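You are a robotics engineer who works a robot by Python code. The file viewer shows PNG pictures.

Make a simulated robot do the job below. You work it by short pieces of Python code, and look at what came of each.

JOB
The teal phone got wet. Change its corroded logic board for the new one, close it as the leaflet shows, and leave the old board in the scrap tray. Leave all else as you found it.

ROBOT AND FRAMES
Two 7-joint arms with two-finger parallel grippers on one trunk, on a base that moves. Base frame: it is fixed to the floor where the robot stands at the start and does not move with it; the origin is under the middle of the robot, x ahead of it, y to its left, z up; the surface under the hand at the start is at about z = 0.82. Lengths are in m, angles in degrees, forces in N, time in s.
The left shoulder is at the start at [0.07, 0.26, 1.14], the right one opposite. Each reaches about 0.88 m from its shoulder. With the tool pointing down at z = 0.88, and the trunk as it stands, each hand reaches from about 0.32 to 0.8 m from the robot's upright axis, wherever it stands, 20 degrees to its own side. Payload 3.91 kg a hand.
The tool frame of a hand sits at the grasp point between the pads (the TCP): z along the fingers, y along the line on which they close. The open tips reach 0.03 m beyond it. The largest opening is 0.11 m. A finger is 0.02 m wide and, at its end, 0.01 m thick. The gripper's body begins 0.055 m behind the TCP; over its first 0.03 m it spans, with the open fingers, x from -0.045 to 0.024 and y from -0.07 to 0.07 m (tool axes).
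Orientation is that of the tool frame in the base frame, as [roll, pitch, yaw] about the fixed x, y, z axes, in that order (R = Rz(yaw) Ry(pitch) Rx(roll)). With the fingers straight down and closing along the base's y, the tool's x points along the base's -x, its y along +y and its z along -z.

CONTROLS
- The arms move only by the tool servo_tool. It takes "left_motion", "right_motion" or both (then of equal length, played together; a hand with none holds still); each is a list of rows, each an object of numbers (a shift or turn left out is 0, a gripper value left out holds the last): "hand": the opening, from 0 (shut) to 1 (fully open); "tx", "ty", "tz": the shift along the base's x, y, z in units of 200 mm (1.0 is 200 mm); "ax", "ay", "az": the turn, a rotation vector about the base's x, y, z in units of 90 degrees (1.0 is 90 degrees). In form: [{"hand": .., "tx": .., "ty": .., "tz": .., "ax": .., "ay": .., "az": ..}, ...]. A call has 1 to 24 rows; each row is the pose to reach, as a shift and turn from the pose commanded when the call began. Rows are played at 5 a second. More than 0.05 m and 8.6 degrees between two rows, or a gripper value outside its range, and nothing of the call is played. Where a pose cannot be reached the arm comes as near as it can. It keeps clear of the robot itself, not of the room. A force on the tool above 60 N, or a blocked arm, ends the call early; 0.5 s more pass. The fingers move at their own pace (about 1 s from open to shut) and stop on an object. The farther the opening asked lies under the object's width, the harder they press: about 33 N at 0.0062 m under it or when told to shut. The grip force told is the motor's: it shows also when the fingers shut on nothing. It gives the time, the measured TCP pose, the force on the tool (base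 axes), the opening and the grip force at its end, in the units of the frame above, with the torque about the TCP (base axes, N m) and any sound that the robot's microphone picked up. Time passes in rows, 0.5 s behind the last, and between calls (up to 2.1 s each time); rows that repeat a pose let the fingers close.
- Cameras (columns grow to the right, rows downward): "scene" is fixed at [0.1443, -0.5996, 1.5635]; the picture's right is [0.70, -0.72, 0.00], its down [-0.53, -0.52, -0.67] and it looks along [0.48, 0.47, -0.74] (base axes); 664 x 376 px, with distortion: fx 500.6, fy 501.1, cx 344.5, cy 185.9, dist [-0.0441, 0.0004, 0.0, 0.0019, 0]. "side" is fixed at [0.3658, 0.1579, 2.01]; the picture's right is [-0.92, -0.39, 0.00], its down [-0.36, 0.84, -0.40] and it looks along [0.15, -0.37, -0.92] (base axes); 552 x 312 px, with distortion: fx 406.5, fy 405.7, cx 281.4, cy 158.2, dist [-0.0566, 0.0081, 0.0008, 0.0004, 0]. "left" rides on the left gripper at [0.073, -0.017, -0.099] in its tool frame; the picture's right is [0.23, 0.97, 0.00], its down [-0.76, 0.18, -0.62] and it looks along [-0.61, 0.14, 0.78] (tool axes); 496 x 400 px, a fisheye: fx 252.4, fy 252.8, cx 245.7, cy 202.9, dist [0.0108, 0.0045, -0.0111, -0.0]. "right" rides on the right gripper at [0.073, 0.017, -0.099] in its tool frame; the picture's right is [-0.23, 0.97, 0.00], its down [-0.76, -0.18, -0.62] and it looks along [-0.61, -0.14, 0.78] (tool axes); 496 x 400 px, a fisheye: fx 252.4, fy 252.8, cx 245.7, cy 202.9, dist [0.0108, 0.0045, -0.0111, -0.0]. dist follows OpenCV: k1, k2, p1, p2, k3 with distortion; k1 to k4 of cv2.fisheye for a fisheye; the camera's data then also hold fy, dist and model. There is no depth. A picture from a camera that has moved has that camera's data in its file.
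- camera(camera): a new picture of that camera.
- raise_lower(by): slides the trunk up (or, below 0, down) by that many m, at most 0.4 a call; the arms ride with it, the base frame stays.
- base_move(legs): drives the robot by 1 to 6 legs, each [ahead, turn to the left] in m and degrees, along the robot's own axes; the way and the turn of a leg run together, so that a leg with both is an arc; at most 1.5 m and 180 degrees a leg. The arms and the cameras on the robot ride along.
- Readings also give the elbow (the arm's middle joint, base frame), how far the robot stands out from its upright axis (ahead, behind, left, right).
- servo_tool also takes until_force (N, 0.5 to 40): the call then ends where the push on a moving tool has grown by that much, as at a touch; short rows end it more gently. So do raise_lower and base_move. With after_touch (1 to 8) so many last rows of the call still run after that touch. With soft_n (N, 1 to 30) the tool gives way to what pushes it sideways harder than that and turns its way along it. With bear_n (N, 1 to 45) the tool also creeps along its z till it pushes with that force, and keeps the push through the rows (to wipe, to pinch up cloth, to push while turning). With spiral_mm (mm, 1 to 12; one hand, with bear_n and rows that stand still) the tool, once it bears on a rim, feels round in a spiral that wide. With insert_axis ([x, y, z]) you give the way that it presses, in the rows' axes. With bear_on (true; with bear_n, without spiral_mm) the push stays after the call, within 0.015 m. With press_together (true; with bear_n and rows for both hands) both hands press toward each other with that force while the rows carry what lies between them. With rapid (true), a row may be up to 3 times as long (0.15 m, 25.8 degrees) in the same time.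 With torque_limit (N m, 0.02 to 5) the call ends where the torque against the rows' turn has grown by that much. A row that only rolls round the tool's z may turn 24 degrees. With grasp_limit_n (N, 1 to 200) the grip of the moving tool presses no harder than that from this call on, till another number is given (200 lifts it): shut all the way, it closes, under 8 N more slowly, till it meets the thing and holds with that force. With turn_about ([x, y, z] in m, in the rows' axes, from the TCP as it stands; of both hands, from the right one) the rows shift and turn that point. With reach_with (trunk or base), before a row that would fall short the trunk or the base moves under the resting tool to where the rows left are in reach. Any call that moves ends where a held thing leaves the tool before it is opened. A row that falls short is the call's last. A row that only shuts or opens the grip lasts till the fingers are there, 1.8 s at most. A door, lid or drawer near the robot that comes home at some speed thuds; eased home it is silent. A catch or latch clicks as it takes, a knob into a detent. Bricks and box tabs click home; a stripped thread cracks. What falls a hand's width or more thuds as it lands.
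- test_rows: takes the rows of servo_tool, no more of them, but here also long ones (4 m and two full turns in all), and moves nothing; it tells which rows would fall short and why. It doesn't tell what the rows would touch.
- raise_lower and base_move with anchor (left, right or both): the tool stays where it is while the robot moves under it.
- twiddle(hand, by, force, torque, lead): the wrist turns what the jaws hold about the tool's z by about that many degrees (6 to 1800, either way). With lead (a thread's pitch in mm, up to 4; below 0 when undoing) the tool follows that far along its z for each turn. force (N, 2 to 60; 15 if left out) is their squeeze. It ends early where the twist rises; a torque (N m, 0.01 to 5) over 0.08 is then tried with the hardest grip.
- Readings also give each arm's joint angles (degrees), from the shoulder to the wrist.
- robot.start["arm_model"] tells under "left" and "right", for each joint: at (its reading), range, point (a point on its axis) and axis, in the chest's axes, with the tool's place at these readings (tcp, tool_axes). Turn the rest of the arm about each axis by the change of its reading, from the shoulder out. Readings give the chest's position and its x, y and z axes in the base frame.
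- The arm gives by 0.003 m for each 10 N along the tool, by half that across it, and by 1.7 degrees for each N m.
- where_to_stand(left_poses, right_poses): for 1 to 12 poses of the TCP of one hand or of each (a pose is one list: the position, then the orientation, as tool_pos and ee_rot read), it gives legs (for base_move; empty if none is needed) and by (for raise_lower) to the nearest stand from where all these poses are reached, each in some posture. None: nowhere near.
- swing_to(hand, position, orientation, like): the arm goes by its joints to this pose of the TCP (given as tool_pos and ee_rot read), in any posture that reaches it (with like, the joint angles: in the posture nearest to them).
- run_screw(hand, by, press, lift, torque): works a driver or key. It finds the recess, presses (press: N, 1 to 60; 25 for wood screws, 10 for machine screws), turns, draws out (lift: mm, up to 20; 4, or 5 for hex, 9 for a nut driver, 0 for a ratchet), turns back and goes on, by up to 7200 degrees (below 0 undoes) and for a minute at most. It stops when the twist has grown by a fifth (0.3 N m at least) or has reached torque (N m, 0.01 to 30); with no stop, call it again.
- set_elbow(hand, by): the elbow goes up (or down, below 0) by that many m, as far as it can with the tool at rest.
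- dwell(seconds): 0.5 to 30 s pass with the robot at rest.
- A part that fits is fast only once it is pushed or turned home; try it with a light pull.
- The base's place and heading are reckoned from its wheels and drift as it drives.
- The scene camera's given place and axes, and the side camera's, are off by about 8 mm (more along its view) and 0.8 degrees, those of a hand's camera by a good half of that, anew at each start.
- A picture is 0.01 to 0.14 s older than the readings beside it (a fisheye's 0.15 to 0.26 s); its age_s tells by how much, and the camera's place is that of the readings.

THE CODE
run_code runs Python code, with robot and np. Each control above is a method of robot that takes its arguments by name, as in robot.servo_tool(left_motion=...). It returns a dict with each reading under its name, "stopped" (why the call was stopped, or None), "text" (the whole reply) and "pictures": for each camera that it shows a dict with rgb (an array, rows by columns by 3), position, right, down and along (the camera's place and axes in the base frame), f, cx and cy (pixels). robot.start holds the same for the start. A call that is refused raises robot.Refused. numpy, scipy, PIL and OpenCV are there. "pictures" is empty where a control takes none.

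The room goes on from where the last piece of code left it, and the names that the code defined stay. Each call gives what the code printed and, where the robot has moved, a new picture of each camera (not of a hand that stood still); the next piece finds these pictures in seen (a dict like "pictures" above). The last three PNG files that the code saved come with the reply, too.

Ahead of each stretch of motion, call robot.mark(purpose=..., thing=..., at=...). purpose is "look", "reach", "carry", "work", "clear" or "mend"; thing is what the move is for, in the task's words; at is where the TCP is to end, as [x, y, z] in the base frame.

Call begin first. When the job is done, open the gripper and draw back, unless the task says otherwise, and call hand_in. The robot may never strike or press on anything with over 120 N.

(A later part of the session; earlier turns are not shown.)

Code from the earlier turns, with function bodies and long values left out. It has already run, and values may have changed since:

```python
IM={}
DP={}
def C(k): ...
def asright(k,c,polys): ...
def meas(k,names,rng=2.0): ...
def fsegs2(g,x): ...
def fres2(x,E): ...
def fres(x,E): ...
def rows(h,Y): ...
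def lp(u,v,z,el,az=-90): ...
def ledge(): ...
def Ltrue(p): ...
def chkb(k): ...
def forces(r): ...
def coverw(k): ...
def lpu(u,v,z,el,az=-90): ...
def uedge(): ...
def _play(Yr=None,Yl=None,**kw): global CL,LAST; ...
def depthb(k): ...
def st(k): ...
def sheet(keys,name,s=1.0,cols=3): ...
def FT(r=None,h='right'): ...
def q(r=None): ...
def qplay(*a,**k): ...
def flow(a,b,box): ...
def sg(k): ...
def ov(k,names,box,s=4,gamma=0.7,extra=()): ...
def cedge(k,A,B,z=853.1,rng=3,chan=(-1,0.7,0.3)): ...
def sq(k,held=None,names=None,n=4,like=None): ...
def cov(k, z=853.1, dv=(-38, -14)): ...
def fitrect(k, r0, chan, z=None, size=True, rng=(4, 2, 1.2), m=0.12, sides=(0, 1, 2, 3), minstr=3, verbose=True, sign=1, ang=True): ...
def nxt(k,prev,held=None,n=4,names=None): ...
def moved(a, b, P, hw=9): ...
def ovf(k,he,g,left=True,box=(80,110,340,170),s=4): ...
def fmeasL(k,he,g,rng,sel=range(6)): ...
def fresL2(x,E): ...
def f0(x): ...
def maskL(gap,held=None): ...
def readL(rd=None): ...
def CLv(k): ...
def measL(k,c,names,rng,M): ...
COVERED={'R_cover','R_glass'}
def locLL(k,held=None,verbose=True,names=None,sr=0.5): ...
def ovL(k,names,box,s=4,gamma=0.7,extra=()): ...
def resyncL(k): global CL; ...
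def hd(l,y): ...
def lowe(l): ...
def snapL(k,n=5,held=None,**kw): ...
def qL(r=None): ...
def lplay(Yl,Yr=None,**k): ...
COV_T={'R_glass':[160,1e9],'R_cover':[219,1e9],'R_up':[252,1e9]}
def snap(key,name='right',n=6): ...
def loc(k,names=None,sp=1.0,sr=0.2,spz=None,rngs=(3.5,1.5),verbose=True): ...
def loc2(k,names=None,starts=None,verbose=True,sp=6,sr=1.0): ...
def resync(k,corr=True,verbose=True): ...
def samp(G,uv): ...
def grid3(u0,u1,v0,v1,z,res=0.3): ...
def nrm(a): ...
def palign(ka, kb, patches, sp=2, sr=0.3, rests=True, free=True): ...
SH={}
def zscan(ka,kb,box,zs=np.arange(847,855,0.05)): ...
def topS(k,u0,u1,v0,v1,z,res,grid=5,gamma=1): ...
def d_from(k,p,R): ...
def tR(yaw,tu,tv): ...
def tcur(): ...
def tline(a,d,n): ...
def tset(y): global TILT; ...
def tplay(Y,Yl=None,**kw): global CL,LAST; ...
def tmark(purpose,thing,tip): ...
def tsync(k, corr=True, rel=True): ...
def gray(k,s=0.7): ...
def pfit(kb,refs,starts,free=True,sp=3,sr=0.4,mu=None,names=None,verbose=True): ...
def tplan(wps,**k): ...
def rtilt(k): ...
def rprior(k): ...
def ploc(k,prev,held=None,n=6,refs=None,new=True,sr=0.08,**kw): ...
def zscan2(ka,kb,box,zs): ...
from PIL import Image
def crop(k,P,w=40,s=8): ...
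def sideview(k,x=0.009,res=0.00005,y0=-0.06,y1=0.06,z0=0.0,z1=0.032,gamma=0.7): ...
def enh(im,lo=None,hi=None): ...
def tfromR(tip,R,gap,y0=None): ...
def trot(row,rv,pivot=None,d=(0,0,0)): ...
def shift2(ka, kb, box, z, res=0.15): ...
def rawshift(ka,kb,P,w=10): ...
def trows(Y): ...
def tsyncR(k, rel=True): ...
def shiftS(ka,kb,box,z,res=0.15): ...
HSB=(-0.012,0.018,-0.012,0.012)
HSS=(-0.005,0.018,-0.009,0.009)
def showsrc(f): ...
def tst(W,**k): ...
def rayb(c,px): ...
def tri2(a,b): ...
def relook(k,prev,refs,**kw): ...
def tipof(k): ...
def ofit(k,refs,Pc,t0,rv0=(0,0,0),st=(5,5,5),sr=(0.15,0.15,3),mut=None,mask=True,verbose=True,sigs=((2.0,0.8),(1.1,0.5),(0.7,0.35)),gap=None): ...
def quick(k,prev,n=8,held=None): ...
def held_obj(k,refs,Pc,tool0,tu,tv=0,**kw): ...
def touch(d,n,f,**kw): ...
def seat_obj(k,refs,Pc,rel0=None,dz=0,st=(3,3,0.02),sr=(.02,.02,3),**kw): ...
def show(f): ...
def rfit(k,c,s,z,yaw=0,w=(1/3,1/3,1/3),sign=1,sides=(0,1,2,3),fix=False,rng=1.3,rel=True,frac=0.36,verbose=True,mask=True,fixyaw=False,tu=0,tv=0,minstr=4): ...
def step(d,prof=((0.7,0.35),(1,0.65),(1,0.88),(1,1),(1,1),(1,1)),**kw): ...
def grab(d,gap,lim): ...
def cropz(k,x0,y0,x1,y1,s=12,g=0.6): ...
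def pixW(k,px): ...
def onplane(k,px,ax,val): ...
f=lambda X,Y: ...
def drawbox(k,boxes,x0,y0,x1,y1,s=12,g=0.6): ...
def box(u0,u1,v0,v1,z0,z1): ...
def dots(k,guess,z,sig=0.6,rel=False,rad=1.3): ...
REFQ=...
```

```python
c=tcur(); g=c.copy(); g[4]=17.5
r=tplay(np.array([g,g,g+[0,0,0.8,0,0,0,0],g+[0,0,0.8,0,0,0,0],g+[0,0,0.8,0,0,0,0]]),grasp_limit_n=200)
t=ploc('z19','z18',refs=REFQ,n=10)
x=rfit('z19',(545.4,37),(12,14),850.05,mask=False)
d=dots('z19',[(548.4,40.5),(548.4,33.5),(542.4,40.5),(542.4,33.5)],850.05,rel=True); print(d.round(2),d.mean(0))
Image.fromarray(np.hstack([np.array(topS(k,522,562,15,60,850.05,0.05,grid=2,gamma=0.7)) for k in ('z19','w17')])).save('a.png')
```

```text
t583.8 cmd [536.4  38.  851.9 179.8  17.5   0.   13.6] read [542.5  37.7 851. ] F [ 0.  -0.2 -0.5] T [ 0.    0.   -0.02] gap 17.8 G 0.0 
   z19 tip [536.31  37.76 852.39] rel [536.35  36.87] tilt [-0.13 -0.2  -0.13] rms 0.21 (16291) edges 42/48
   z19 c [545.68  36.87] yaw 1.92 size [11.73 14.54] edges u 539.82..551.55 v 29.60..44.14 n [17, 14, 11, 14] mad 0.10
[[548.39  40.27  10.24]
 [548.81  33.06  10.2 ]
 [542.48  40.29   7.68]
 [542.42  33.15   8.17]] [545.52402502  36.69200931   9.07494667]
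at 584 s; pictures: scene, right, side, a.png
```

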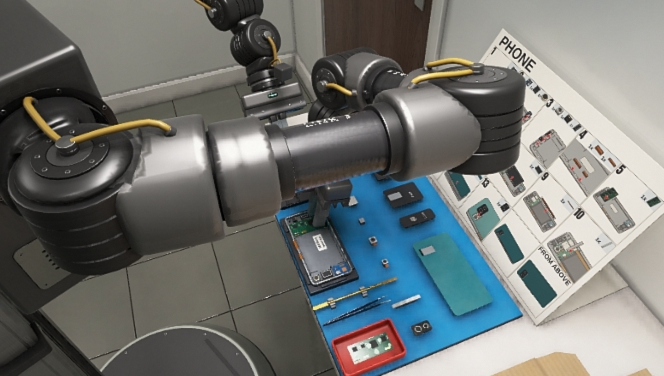

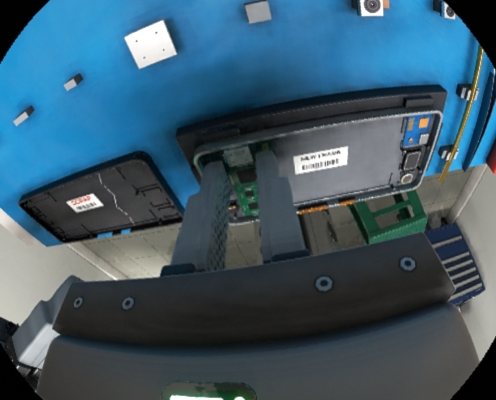

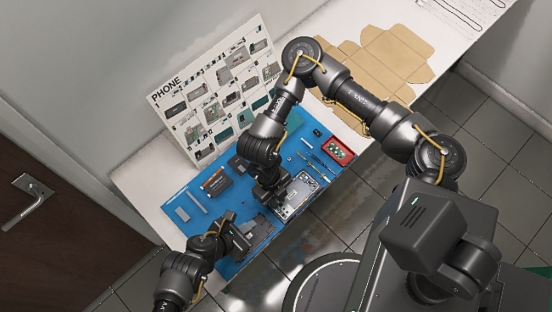

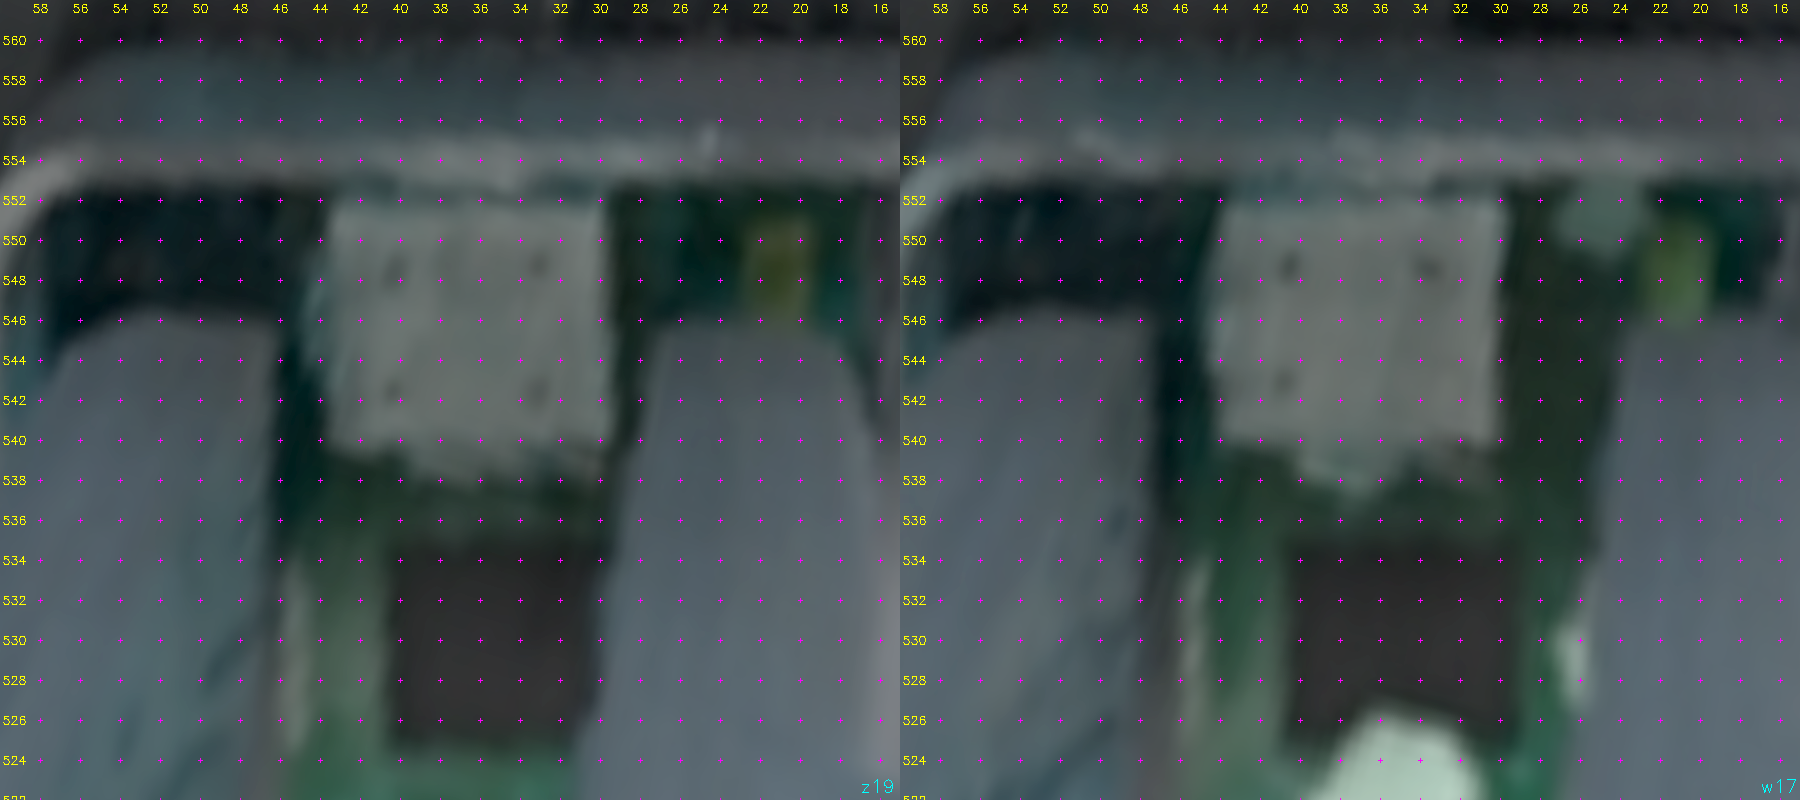

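```python
tmark('work','press the small shield home',[536.3,36.8,852.2])
def press(up,gap,down,f,d=(0,0),dz=0.7,**kw):
    c=tcur(); a=c+[0,0,up,0,0,0,0]; b=a+[d[0],d[1],0,0,0,0,0]; b[4]=gap
    r=tplay(np.array([a,b,b]),grasp_limit_n=200) if up>0 else None
    if up<=0: tset(c)
    n=int(np.ceil(down/dz))
    return touch([0,0,-dz],n,f)
r=press(1.8,2,5,5,d=(0,-0.2))
```

```text
t584.7 cmd [536.4  37.8 853.7 179.8   2.    0.   13.6] read [543.4  37.9 853.4] F [-0.6 -0.1 -0.2] T [-0.03 -0.01 -0.02] gap 0.0 G 25.7 
t586.7 cmd [536.4  37.8 848.1 179.8   2.    0.   13.6] read [542.7  36.5 850.9] F [-0.5 -0.   1.1] T [-0.   -0.02 -0.02] gap 0.0 G 25.2 HEARD snap
   > stopped in row 7 (right hand): the force on the tool changed by as much as was asked; the commanded pose now lies on the row's line, as far along as the tool got
STOPPED
   cmd now [536.4   37.8  849.29 179.8    2.     0.    13.6 ]
at 587 s; pictures: scene, right, side
```

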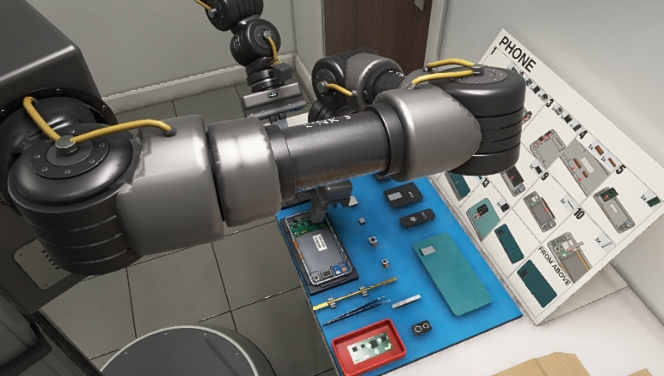

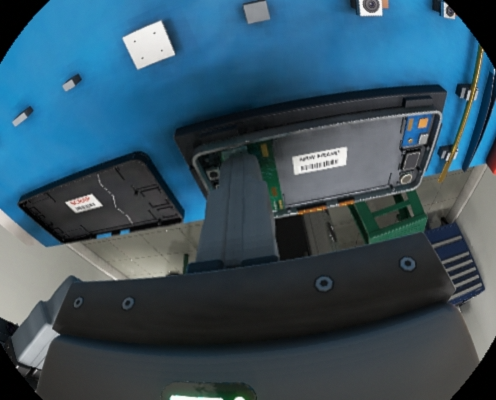

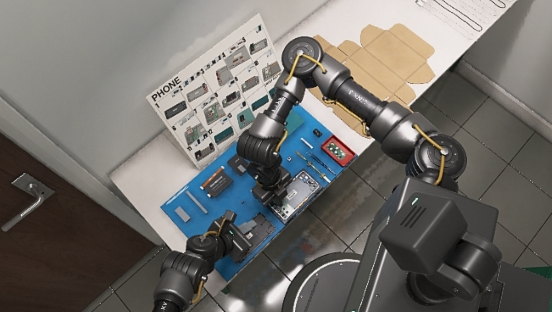

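```python
t=ploc('z20','z19',refs=REFQ)
tsync('z20',corr=False,rel=False)
tmark('reach','the big metal shield',[610.3,59.4,843.05])
W=[[537,37.5,860,180,6,0,14],[562,44,868,180,16,0,15.3],[600,55,861,180.2,27,0,17.2],[608.5,57.8,851.5,180.3,27,0,17.6],[609.7,58.6,848,180.3,27,0,17.6]]
Y=tplan(W,vmax=18,hold=2); print(len(Y))
r=tplay(Y)
PREF2=[('z6',(608,623,-47,-31,845.2),1),('z6',(611,621,103,115,841),1),('z6',(606,622,152,168,841),1),('z6',(696,712,-33,-17,842.1),1),('z6',(690,715,20,52,842.1),1),('z6',(682,700,95,160,845.5),1),('z6',(604,627,47,71,842.75),1)]
t=ploc('a0','z6',refs=PREF2)
x=rfit('a0',(616.3,59.4),(18,20),842.75,rel=False,rng=2)
d=dots('a0',[(620.8,64.4),(620.8,54.4),(611.8,64.4),(611.8,54.4)],842.75); print(d.round(2),d.mean(0))
Image.fromarray(np.array(topS('a0',595,635,39,79,842.75,0.05,grid=2))).save('a.png')
```

```text
z20 tip [536.13  37.05 852.02] rel [536.21  36.31] tilt [-0.17 -0.12 -0.12] rms 0.18 (16290) edges 42/48
   sync [-0.27 -0.75  2.73] corr [0. 0.]
9
t588.5 cmd [609.7  58.6 848.  180.3  27.    0.   17.6] read [618.   59.5 845.9] F [-0.1 -0.2 -0.1] T [-0.02  0.02 -0.03] gap 27.1 G 0.0 
   a0 tip [607.94  58.32 846.77] rel [607.94  58.32] tilt [ 0.   -0.67 -0.17] rms 0.41 (15188) edges 38/48
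   a0 c [616.59  59.21] yaw 0.38 size [17.95 19.62] edges u 607.61..625.56 v 49.40..69.02 n [23, 21, 23, 21] mad 0.06
[[621.76  64.97   3.65]
 [621.08  54.23  19.04]
 [612.01  64.06  19.79]
 [612.92  53.16   1.67]] [616.94162544  59.10826691  11.03732506]
at 589 s; pictures: scene, right, side, a.png
```

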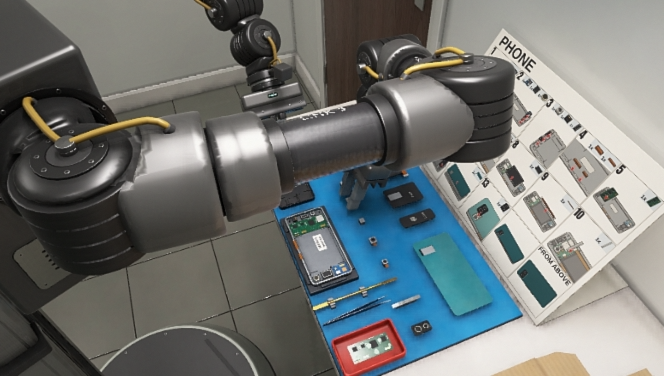

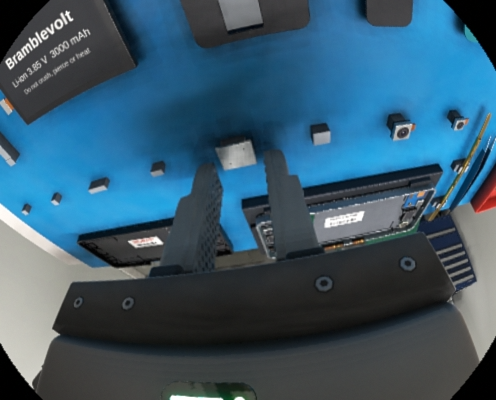

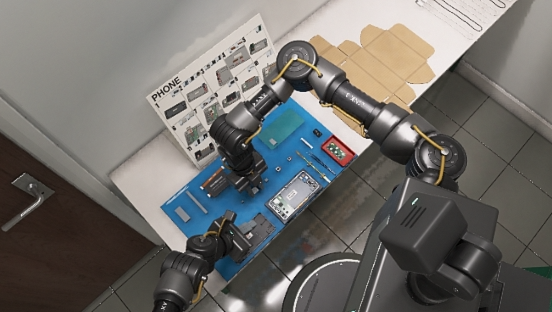

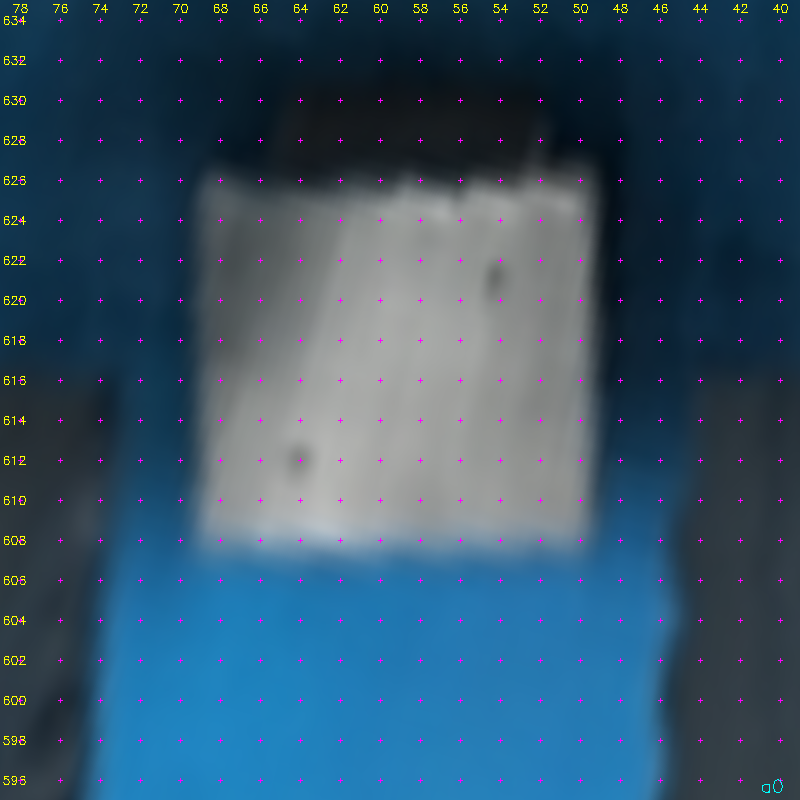

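```python
r=step([2.5,0.85,-3.9],prof=((0.5,0.5),(0.85,0.85),(1,1),(1,1),(1,1)))
AREF=[('a0',(608,623,-47,-31,845.2),1),('a0',(611,621,103,115,841),1),('a0',(606,622,152,168,841),1),('a0',(610,622,4,17,841),1),('a0',(690,715,20,52,842.1),1),('a0',(682,700,95,160,845.5),1)]
t=ploc('A1','a0',refs=AREF)
if 842.3<t[2]<843.25 and 58<t[1]<60.4:
    g=tcur(); g[4]=18.6
    r=tplay(np.array([g]),grasp_limit_n=4)
    t=ploc('A2','A1',refs=AREF)
    x=rfit('A2',(616.5,59.2),(18,20),842.75,rel=False,rng=2,mask=False)
    Image.fromarray(np.array(topS('A2',595,635,39,79,842.75,0.05,grid=2))).save('a.png')
```

```text
t589.6 cmd [612.2  59.4 844.1 180.3  27.    0.   17.6] read [620.9  59.3 843. ] F [ 0.   0.7 -0.2] T [ 0.02 -0.   -0.02] gap 27.1 G 0.1 
   A1 tip [610.93  58.68 843.13] rel [610.93  58.68] tilt [-0.01 -0.69 -0.14] rms 0.14 (13588) edges 37/49
t591.3 cmd [612.2  59.4 844.1 180.3  18.6   0.   17.6] read [621.5  59.3 842.7] F [-0.2 -0.1 -0. ] T [-0.   -0.02 -0.02] gap 19.4 G 3.7 
   A2 tip [611.42  58.77 842.81] rel [611.42  58.77] tilt [ 0.   -0.65 -0.13] rms 0.16 (13695) edges 37/49
   A2 c [616.82  58.89] yaw -1.15 size [18.03 19.33] edges u 607.81..625.84 v 49.22..68.55 n [23, 19, 23, 21] mad 0.15
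at 591 s; pictures: scene, right, side, a.png
```

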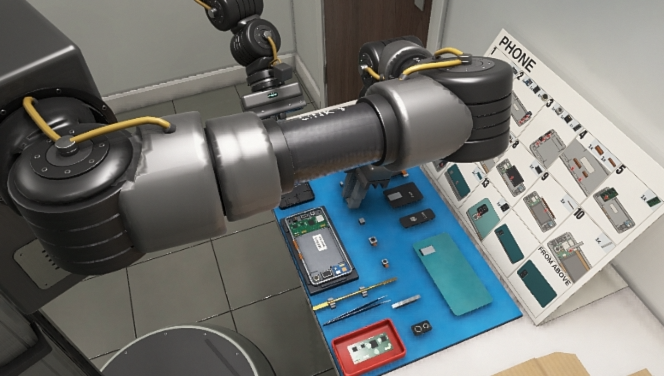

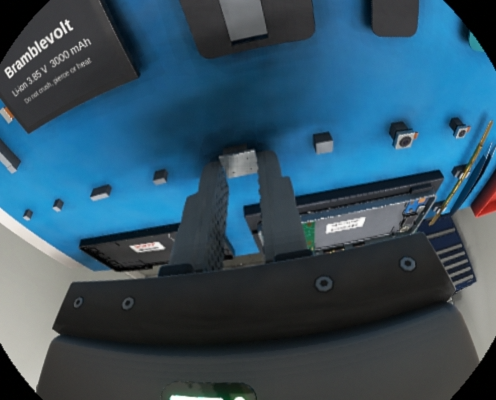

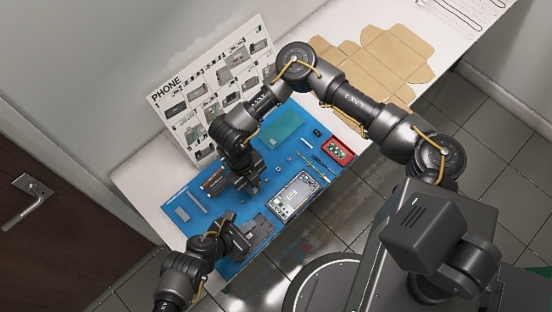

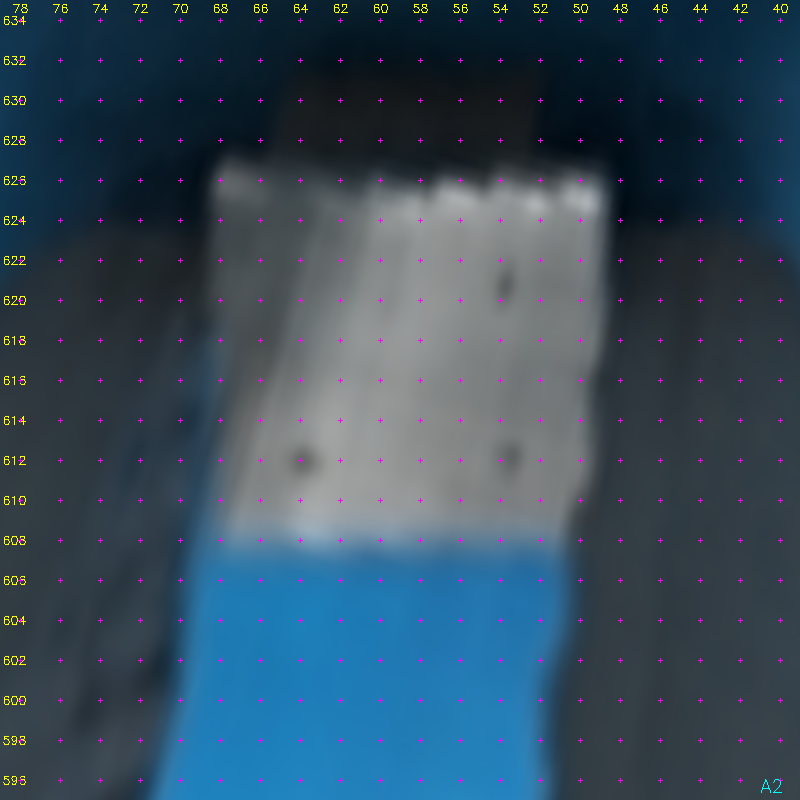

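```python
COV_T['s4'][1]=591.6; COVERED.discard('s4')
tmark('carry','the big shield to its seat on the new board',[522.95,35.1,851.6])
c=tcur()
Y0=np.array([c+[0,0,dz,0,0,0,0] for dz in (2,7)])
W=[[604,58,860,180.2,18.6,0,17.6],[570,52,868,180.1,18.6,0,17.5],[533,43,864,180,18.6,0,17.3],[526,39,858,180,18.6,0,17.2]]
Y=np.vstack([Y0,tplan(W,vmax=18,hold=2,start=Y0[-1])]); print(len(Y))
r=tplay(Y)
REFR=[('z19',(522,536,-28,0,846.4)),('z19',(529,553,-84,-66,848.2)),('z19',(507,523,-82,-69,850.1)),('z19',(491,501,-82,-71,850.3)),('z19',(540,552,17,28,848.3)),('z19',(608,623,-47,-31,845.2),1),('z19',(515,535,160,200,836),1)]
t=ploc('A3','z19',held=HSB,refs=REFR)
rel=t[:2]-SH['A3']
d=dots('A3',[(rel[0]+9.6,rel[1]+5),(rel[0]+9.6,rel[1]-5),(rel[0]+0.6,rel[1]+5),(rel[0]+0.6,rel[1]-5)],t[2]-0.1,rel=True); print(d.round(2),d.mean(0)[:2]-rel)
Image.fromarray(np.hstack([np.array(topS('A3',512,557,15,60,z,0.055,grid=2,gamma=0.7)) for z in (848.3,t[2]-0.1)])).save('a.png')
```

```text
11
t593.6 cmd [526.   39.  858.  180.   18.6   0.   17.2] read [534.5  38.8 854.3] F [-0.1  0.2  0.3] T [0.03 0.04 0.03] gap 19.5 G 4.4 
   A3 tip [525.35  38.6  857.23] rel [525.29  37.7 ] tilt [-0.    0.08  0.24] rms 0.32 (12911) edges 61/68
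[[533.91  43.88   4.24]
 [534.57  32.69   9.25]
 [525.73  42.71  13.57]
 [526.    32.43   9.84]] [4.76314712 0.23135627]
at 594 s; pictures: scene, right, side, a.png
```

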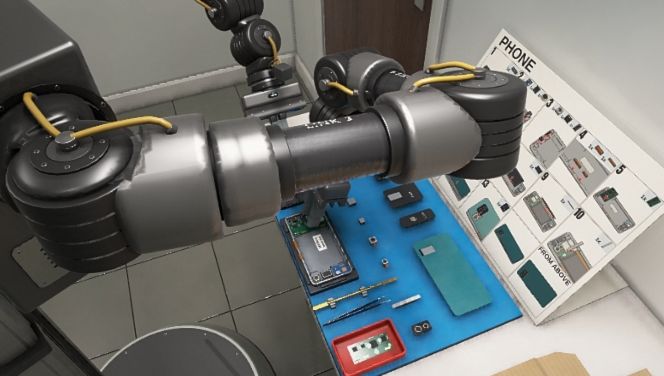

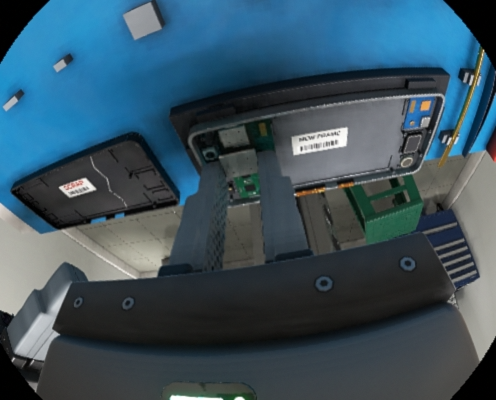

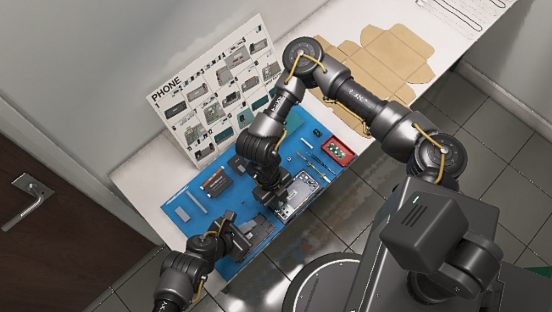

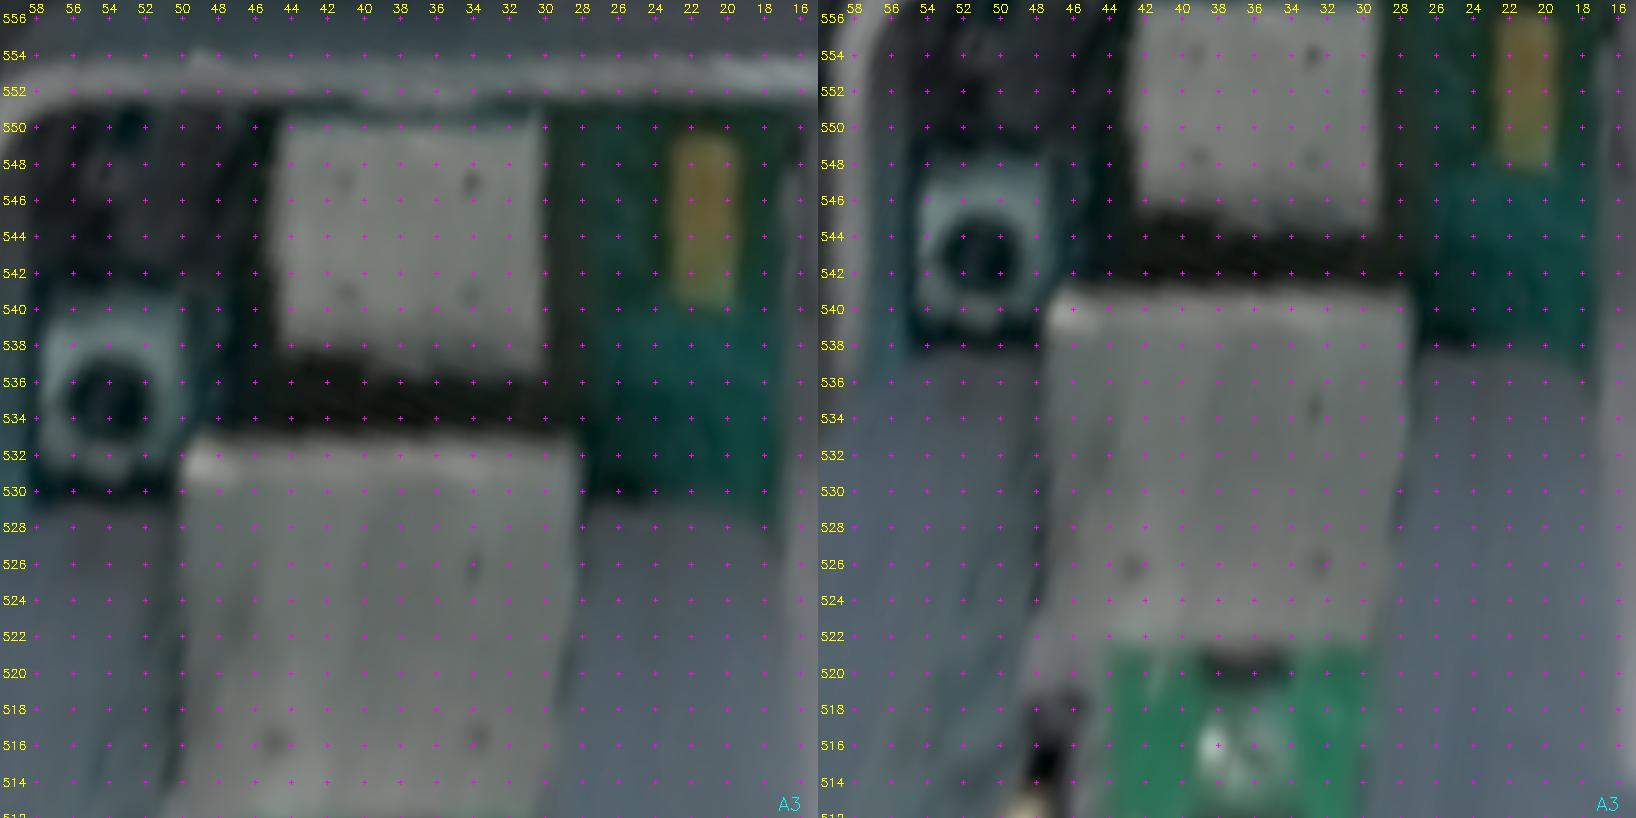

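```python
SL=((0.45,0.45),(0.8,0.8),(1,1),(1,1),(1,1))
r=step([-1.6,-1.9,-4.0,-0.2],prof=SL)
t=ploc('A4','A3',held=HSB,refs=REFR)
```

```text
t594.7 cmd [524.4  37.1 854.  179.8  18.6   0.   17.2] read [532.5  37.8 852.7] F [0.4 0.2 0.3] T [-0.01  0.01  0.01] gap 19.5 G 4.1 
   A4 tip [524.43  37.36 853.65] rel [524.4   36.45] tilt [-0.13 -0.44 -0.11] rms 0.32 (12794) edges 63/69
at 595 s; pictures: scene, right, side
```

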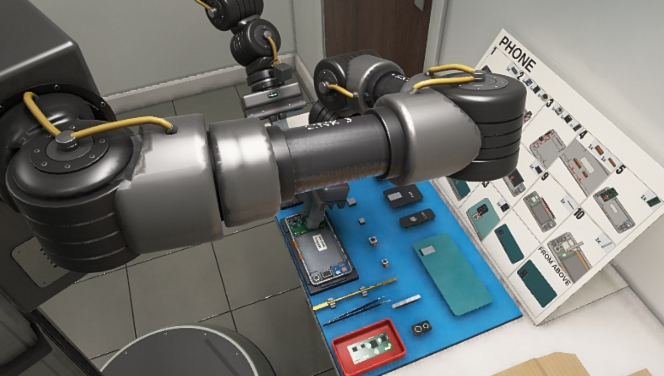

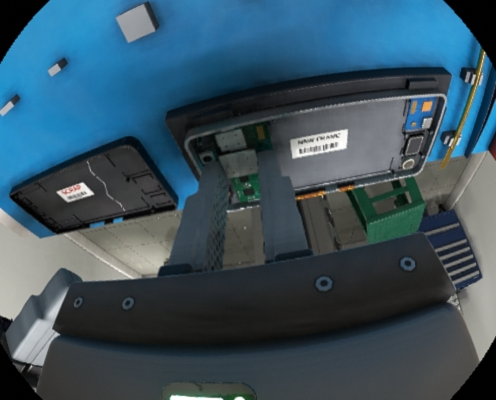

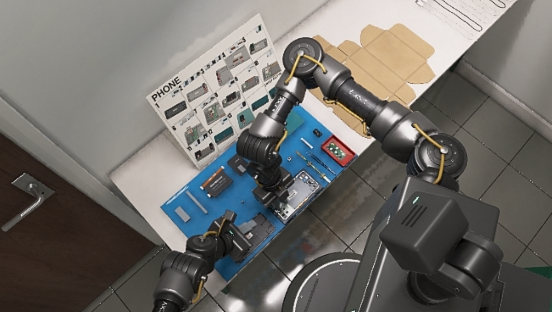

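```python
r=step([-1.3,-1.3,-1.4],prof=((0.6,0.4),(1,0.75),(1,1),(1,1),(1,1)))
t=ploc('A5','A4',held=HSB,refs=REFR)
rel=t[:2]-SH['A5']
d=dots('A5',[(rel[0]+9.6,rel[1]-5),(rel[0]+0.6,rel[1]+5),(rel[0]+0.6,rel[1]-5)],t[2]-0.1,rel=True); print(d.round(2),(d[0]+d[1])[:2]/2)
x=rfit('A5',(545.1,21.1),(9.7,3.6),848.3,w=(1,0,-1),mask=False,sides=(1,2,3),fix=True,fixyaw=True,minstr=2)
```

```text
t595.8 cmd [523.1  35.8 852.6 179.8  18.6   0.   17.2] read [532.6  36.  851.4] F [-0.1  0.4  0.3] T [ 0.02  0.01 -0.02] gap 19.5 G 3.5 
   A5 tip [523.16  36.08 852.28] rel [522.93  34.96] tilt [-0.12 -0.38 -0.09] rms 0.33 (12748) edges 56/63
[[532.15  29.87   9.31]
 [523.54  40.04  12.47]
 [523.52  29.73   9.34]] [527.84378194  34.95510875]
   A5 c [545.05  21.1 ] yaw -0.00 size [9.7 3.6] edges u 540.20..549.90 v 19.30..22.90 n [0, 11, 5, 11] mad 0.10
at 596 s; pictures: scene, side
```

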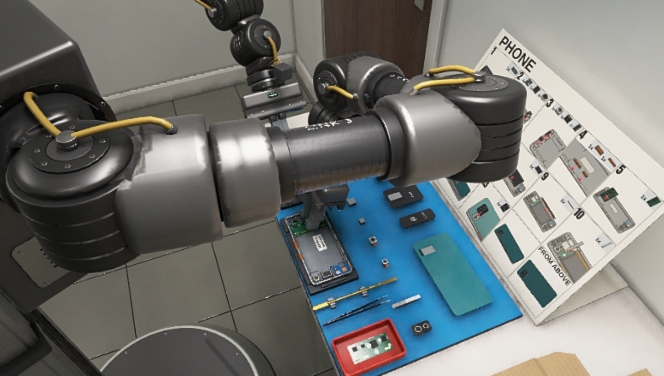

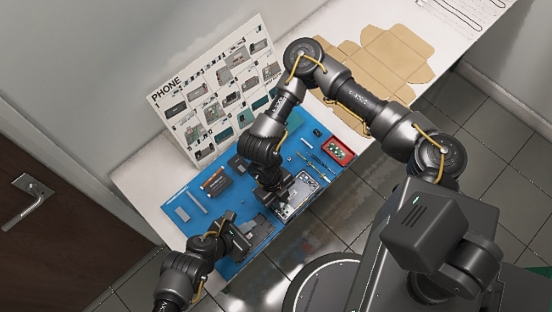

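```python
c=tcur(); g=c.copy(); g[4]=23
r=tplay(np.array([g,g,g+[0,0,0.8,0,0,0,0],g+[0,0,1.6,0,0,0,0],g+[0,0,1.6,0,0,0,0],g+[0,0,1.6,0,0,0,0]]),grasp_limit_n=200)
t=ploc('A6','A5',refs=REFR,n=10)
x=rfit('A6',(528.1,35.1),(18,20),849.85,mask=False)
d=dots('A6',[(532.6,40.1),(532.6,30.1),(523.6,40.1),(523.6,30.1)],849.85,rel=True); print(d.round(2),d.mean(0))
Image.fromarray(np.hstack([np.array(topS(k,512,557,15,60,849.85,0.055,grid=2,gamma=0.7)) for k in ('A6','w0')])).save('a.png')
```

```text
t597.2 cmd [523.1  35.8 854.2 179.8  23.    0.   17.2] read [531.3  36.5 852.6] F [-0.3 -0.5 -0.1] T [-0.01 -0.    0.01] gap 22.4 G 0.1 
   A6 tip [522.96  35.91 853.97] rel [523.02  34.99] tilt [-0.13 -0.48 -0.02] rms 0.38 (13010) edges 55/62
   A6 c [528.32  35.02] yaw -0.81 size [17.76 20.45] edges u 519.44..537.20 v 24.79..45.24 n [24, 21, 24, 21] mad 0.14
[[532.38  39.1    0.94]
 [531.39  28.82   0.46]
 [523.56  39.91  17.78]
 [523.76  29.96  13.52]] [527.77129367  34.44680951   8.17220416]
at 597 s; pictures: scene, right, side, a.png
```

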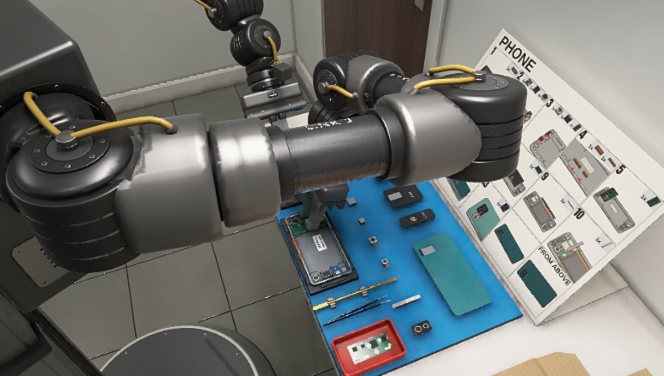

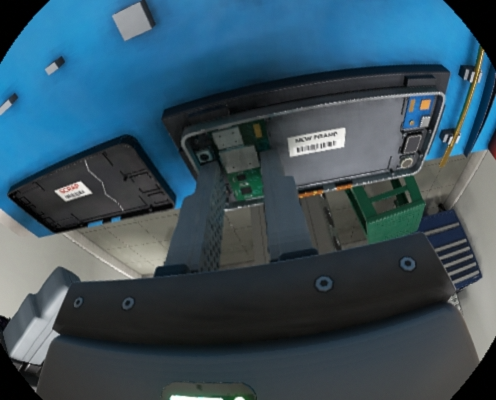

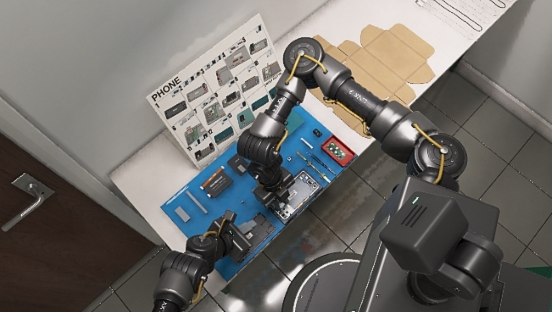

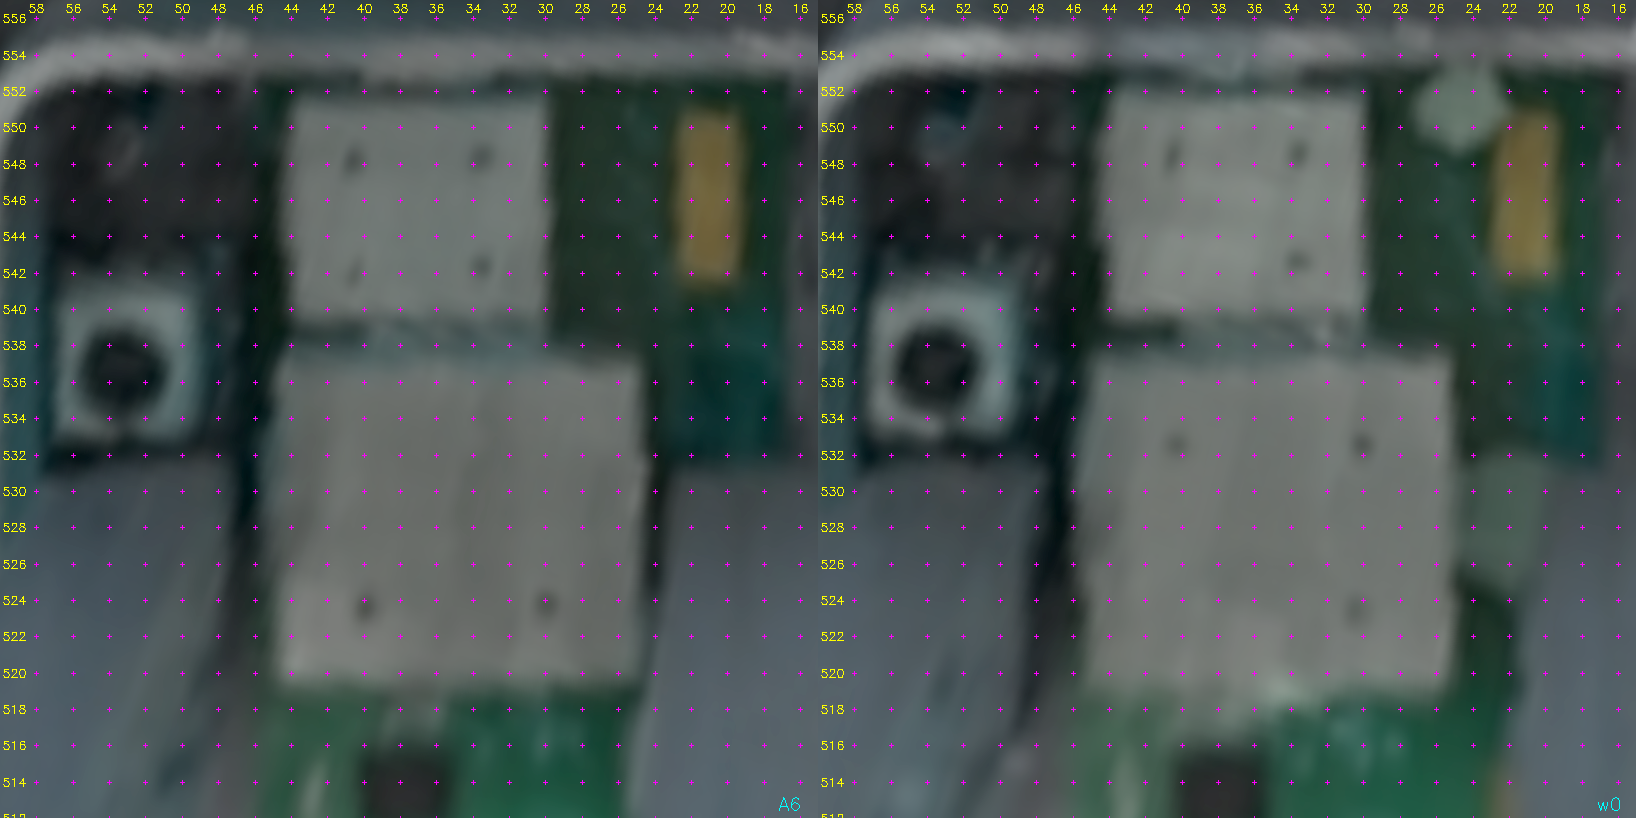

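```python
tmark('work','press the big shield home',[527.5,35,849.85])
c=tcur(); tg=c.copy(); tg[0]+=4.3; tg[2]-=1.6; tg[4]=0; tg[6]=0; tg[3]=180
Y=np.array([c+(tg-c)*np.array([a,a,b,a,1,a,a]) for a,b in [(0.3,0),(0.65,0.3),(0.92,0.7),(1,1)]]+[tg+[0,0,-0.7*i,0,0,0,0] for i in range(1,9)])
r=tplay(Y[:4]); r=touch([0,0,-0.7],8,5)
REFT=[('y11',(522,536,-28,0,846.4)),('y11',(529,553,-84,-66,848.2)),('y11',(507,523,-82,-69,850.1)),('y11',(491,501,-82,-71,850.3)),('y11',(532,542,50,58,849.9)),('y11',(540,552,17,27,848.3)),('x3',(515,535,160,200,836),1)]
t=ploc('A7','y12',refs=REFT)
tsync('A7',corr=False,rel=False)
```

```text
t598.3 cmd [527.4  35.8 852.6 180.    0.    0.    0. ] read [526.2  36.9 852.5] F [ 0.4 -0.6  0.3] T [ 0.   -0.01  0.01] gap 0.0 G 25.4 
t600.4 cmd [527.4  35.8 847.  180.    0.    0.    0. ] read [526.9  36.7 850. ] F [-0.3 -0.4  1.3] T [-0.01  0.01  0.  ] gap 0.0 G 25.5 HEARD snap
   > stopped in row 8 (right hand): the force on the tool changed by as much as was asked; the commanded pose now lies on the row's line, as far along as the tool got
STOPPED
   cmd now [527.4   35.8  847.49 180.     0.     0.     0.  ]
   A7 tip [526.89  35.83 849.67] rel [527.07  34.78] tilt [-0.34 -0.19  0.03] rms 0.19 (13379) edges 69/78
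   sync [-0.51  0.03  2.18] corr [0. 0.]
at 600 s; pictures: scene, right, side
```

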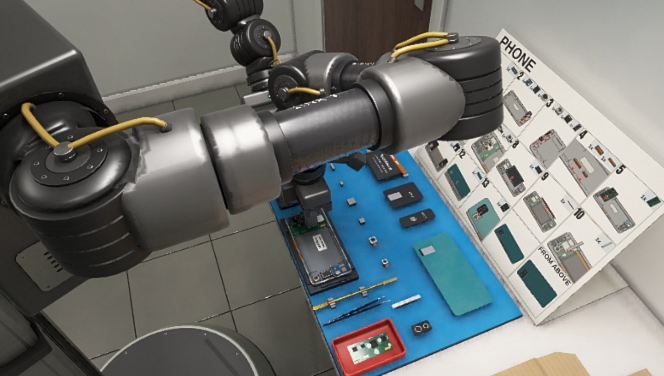

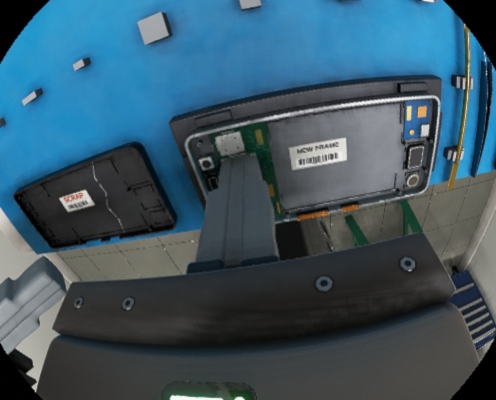

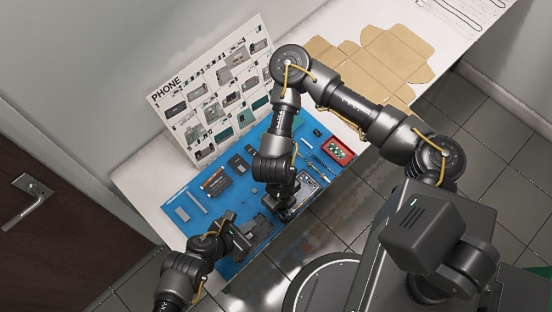

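```python
for k in ['t9','t10','t11','t12','t13','t14','t15','t16','t17','t18','t19','t20','t21','t22','t23','t24']:
    if k in DP: print(k,tipof(k)[0].round(1),SH.get(k,np.zeros(2)).round(1),IM[k]['read']['right_finger_gap'],IM[k]['read']['right_gripper_force'],round(IM[k]['cmd'][1],1))
a=np.array(topS('t24',603,629,-56,-27,845.3,0.04,grid=2,gamma=0.7)); b=np.array(topS('t15',603,629,-104,-75,844.8,0.04,grid=2,gamma=0.7))
Image.fromarray(np.hstack([a,b])).save('a.png')
Image.fromarray(np.hstack([np.array(topS(k,486,522,20,52,852,0.045,grid=2,gamma=0.7)) for k in ('t0','q0')])).save('b.png')
Image.fromarray(np.hstack([cropz('y3',60,40,150,110,s=10,g=0.8),cropz('z0',305,110,425,170,s=8,g=0.8)[:,:900].repeat(1,0)[np.minimum(np.arange(700),479)]])).save('c.png')
```

```text
t9 [516.5  39.  853.4] [0.1 0.5] 0.0162 0.0 180.0
t10 [514.9  38.5 850.6] [0.2 0.6] 0.0131 0.2 180.0
t11 [515.   39.7 850.5] [0.1 0.6] 0.0086 3.3 180.0
t12 [515.7  40.1 861.6] [-0.2  0.2] 0.0086 3.7 180.0
t13 [617.1 -89.5 849.3] [0. 0.] 0.0086 3.6 180.0
t14 [618.8 -88.2 843.4] [0. 0.] 0.0086 3.4 180.0
t16 [518.4  32.6 855.9] [-0.3  0.4] 0.0 25.2 190.0
t17 [513.9  33.5 850.5] [0. 0.] 0.0 25.6 190.0
t18 [512.6  33.1 850.4] [0. 0.] 0.0 25.5 190.0
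t19 [499.1  38.8 853.5] [0.5 0.2] 0.0216 0.0 180.0
t20 [499.1  38.8 851.4] [0. 0.] 0.0158 0.1 180.0
t21 [499.1  38.5 862.7] [0.3 0.3] 0.0116 2.8 180.0
t22 [615.9 -37.1 848.4] [0. 0.] 0.0116 3.6 180.0
t23 [619.1 -38.5 844.1] [0. 0.] 0.0119 2.6 180.0
t24 [617.2 -39.9 851.3] [0. 0.] 0.0167 0.0 180.0
at 600 s; pictures: a.png, b.png, c.png
```

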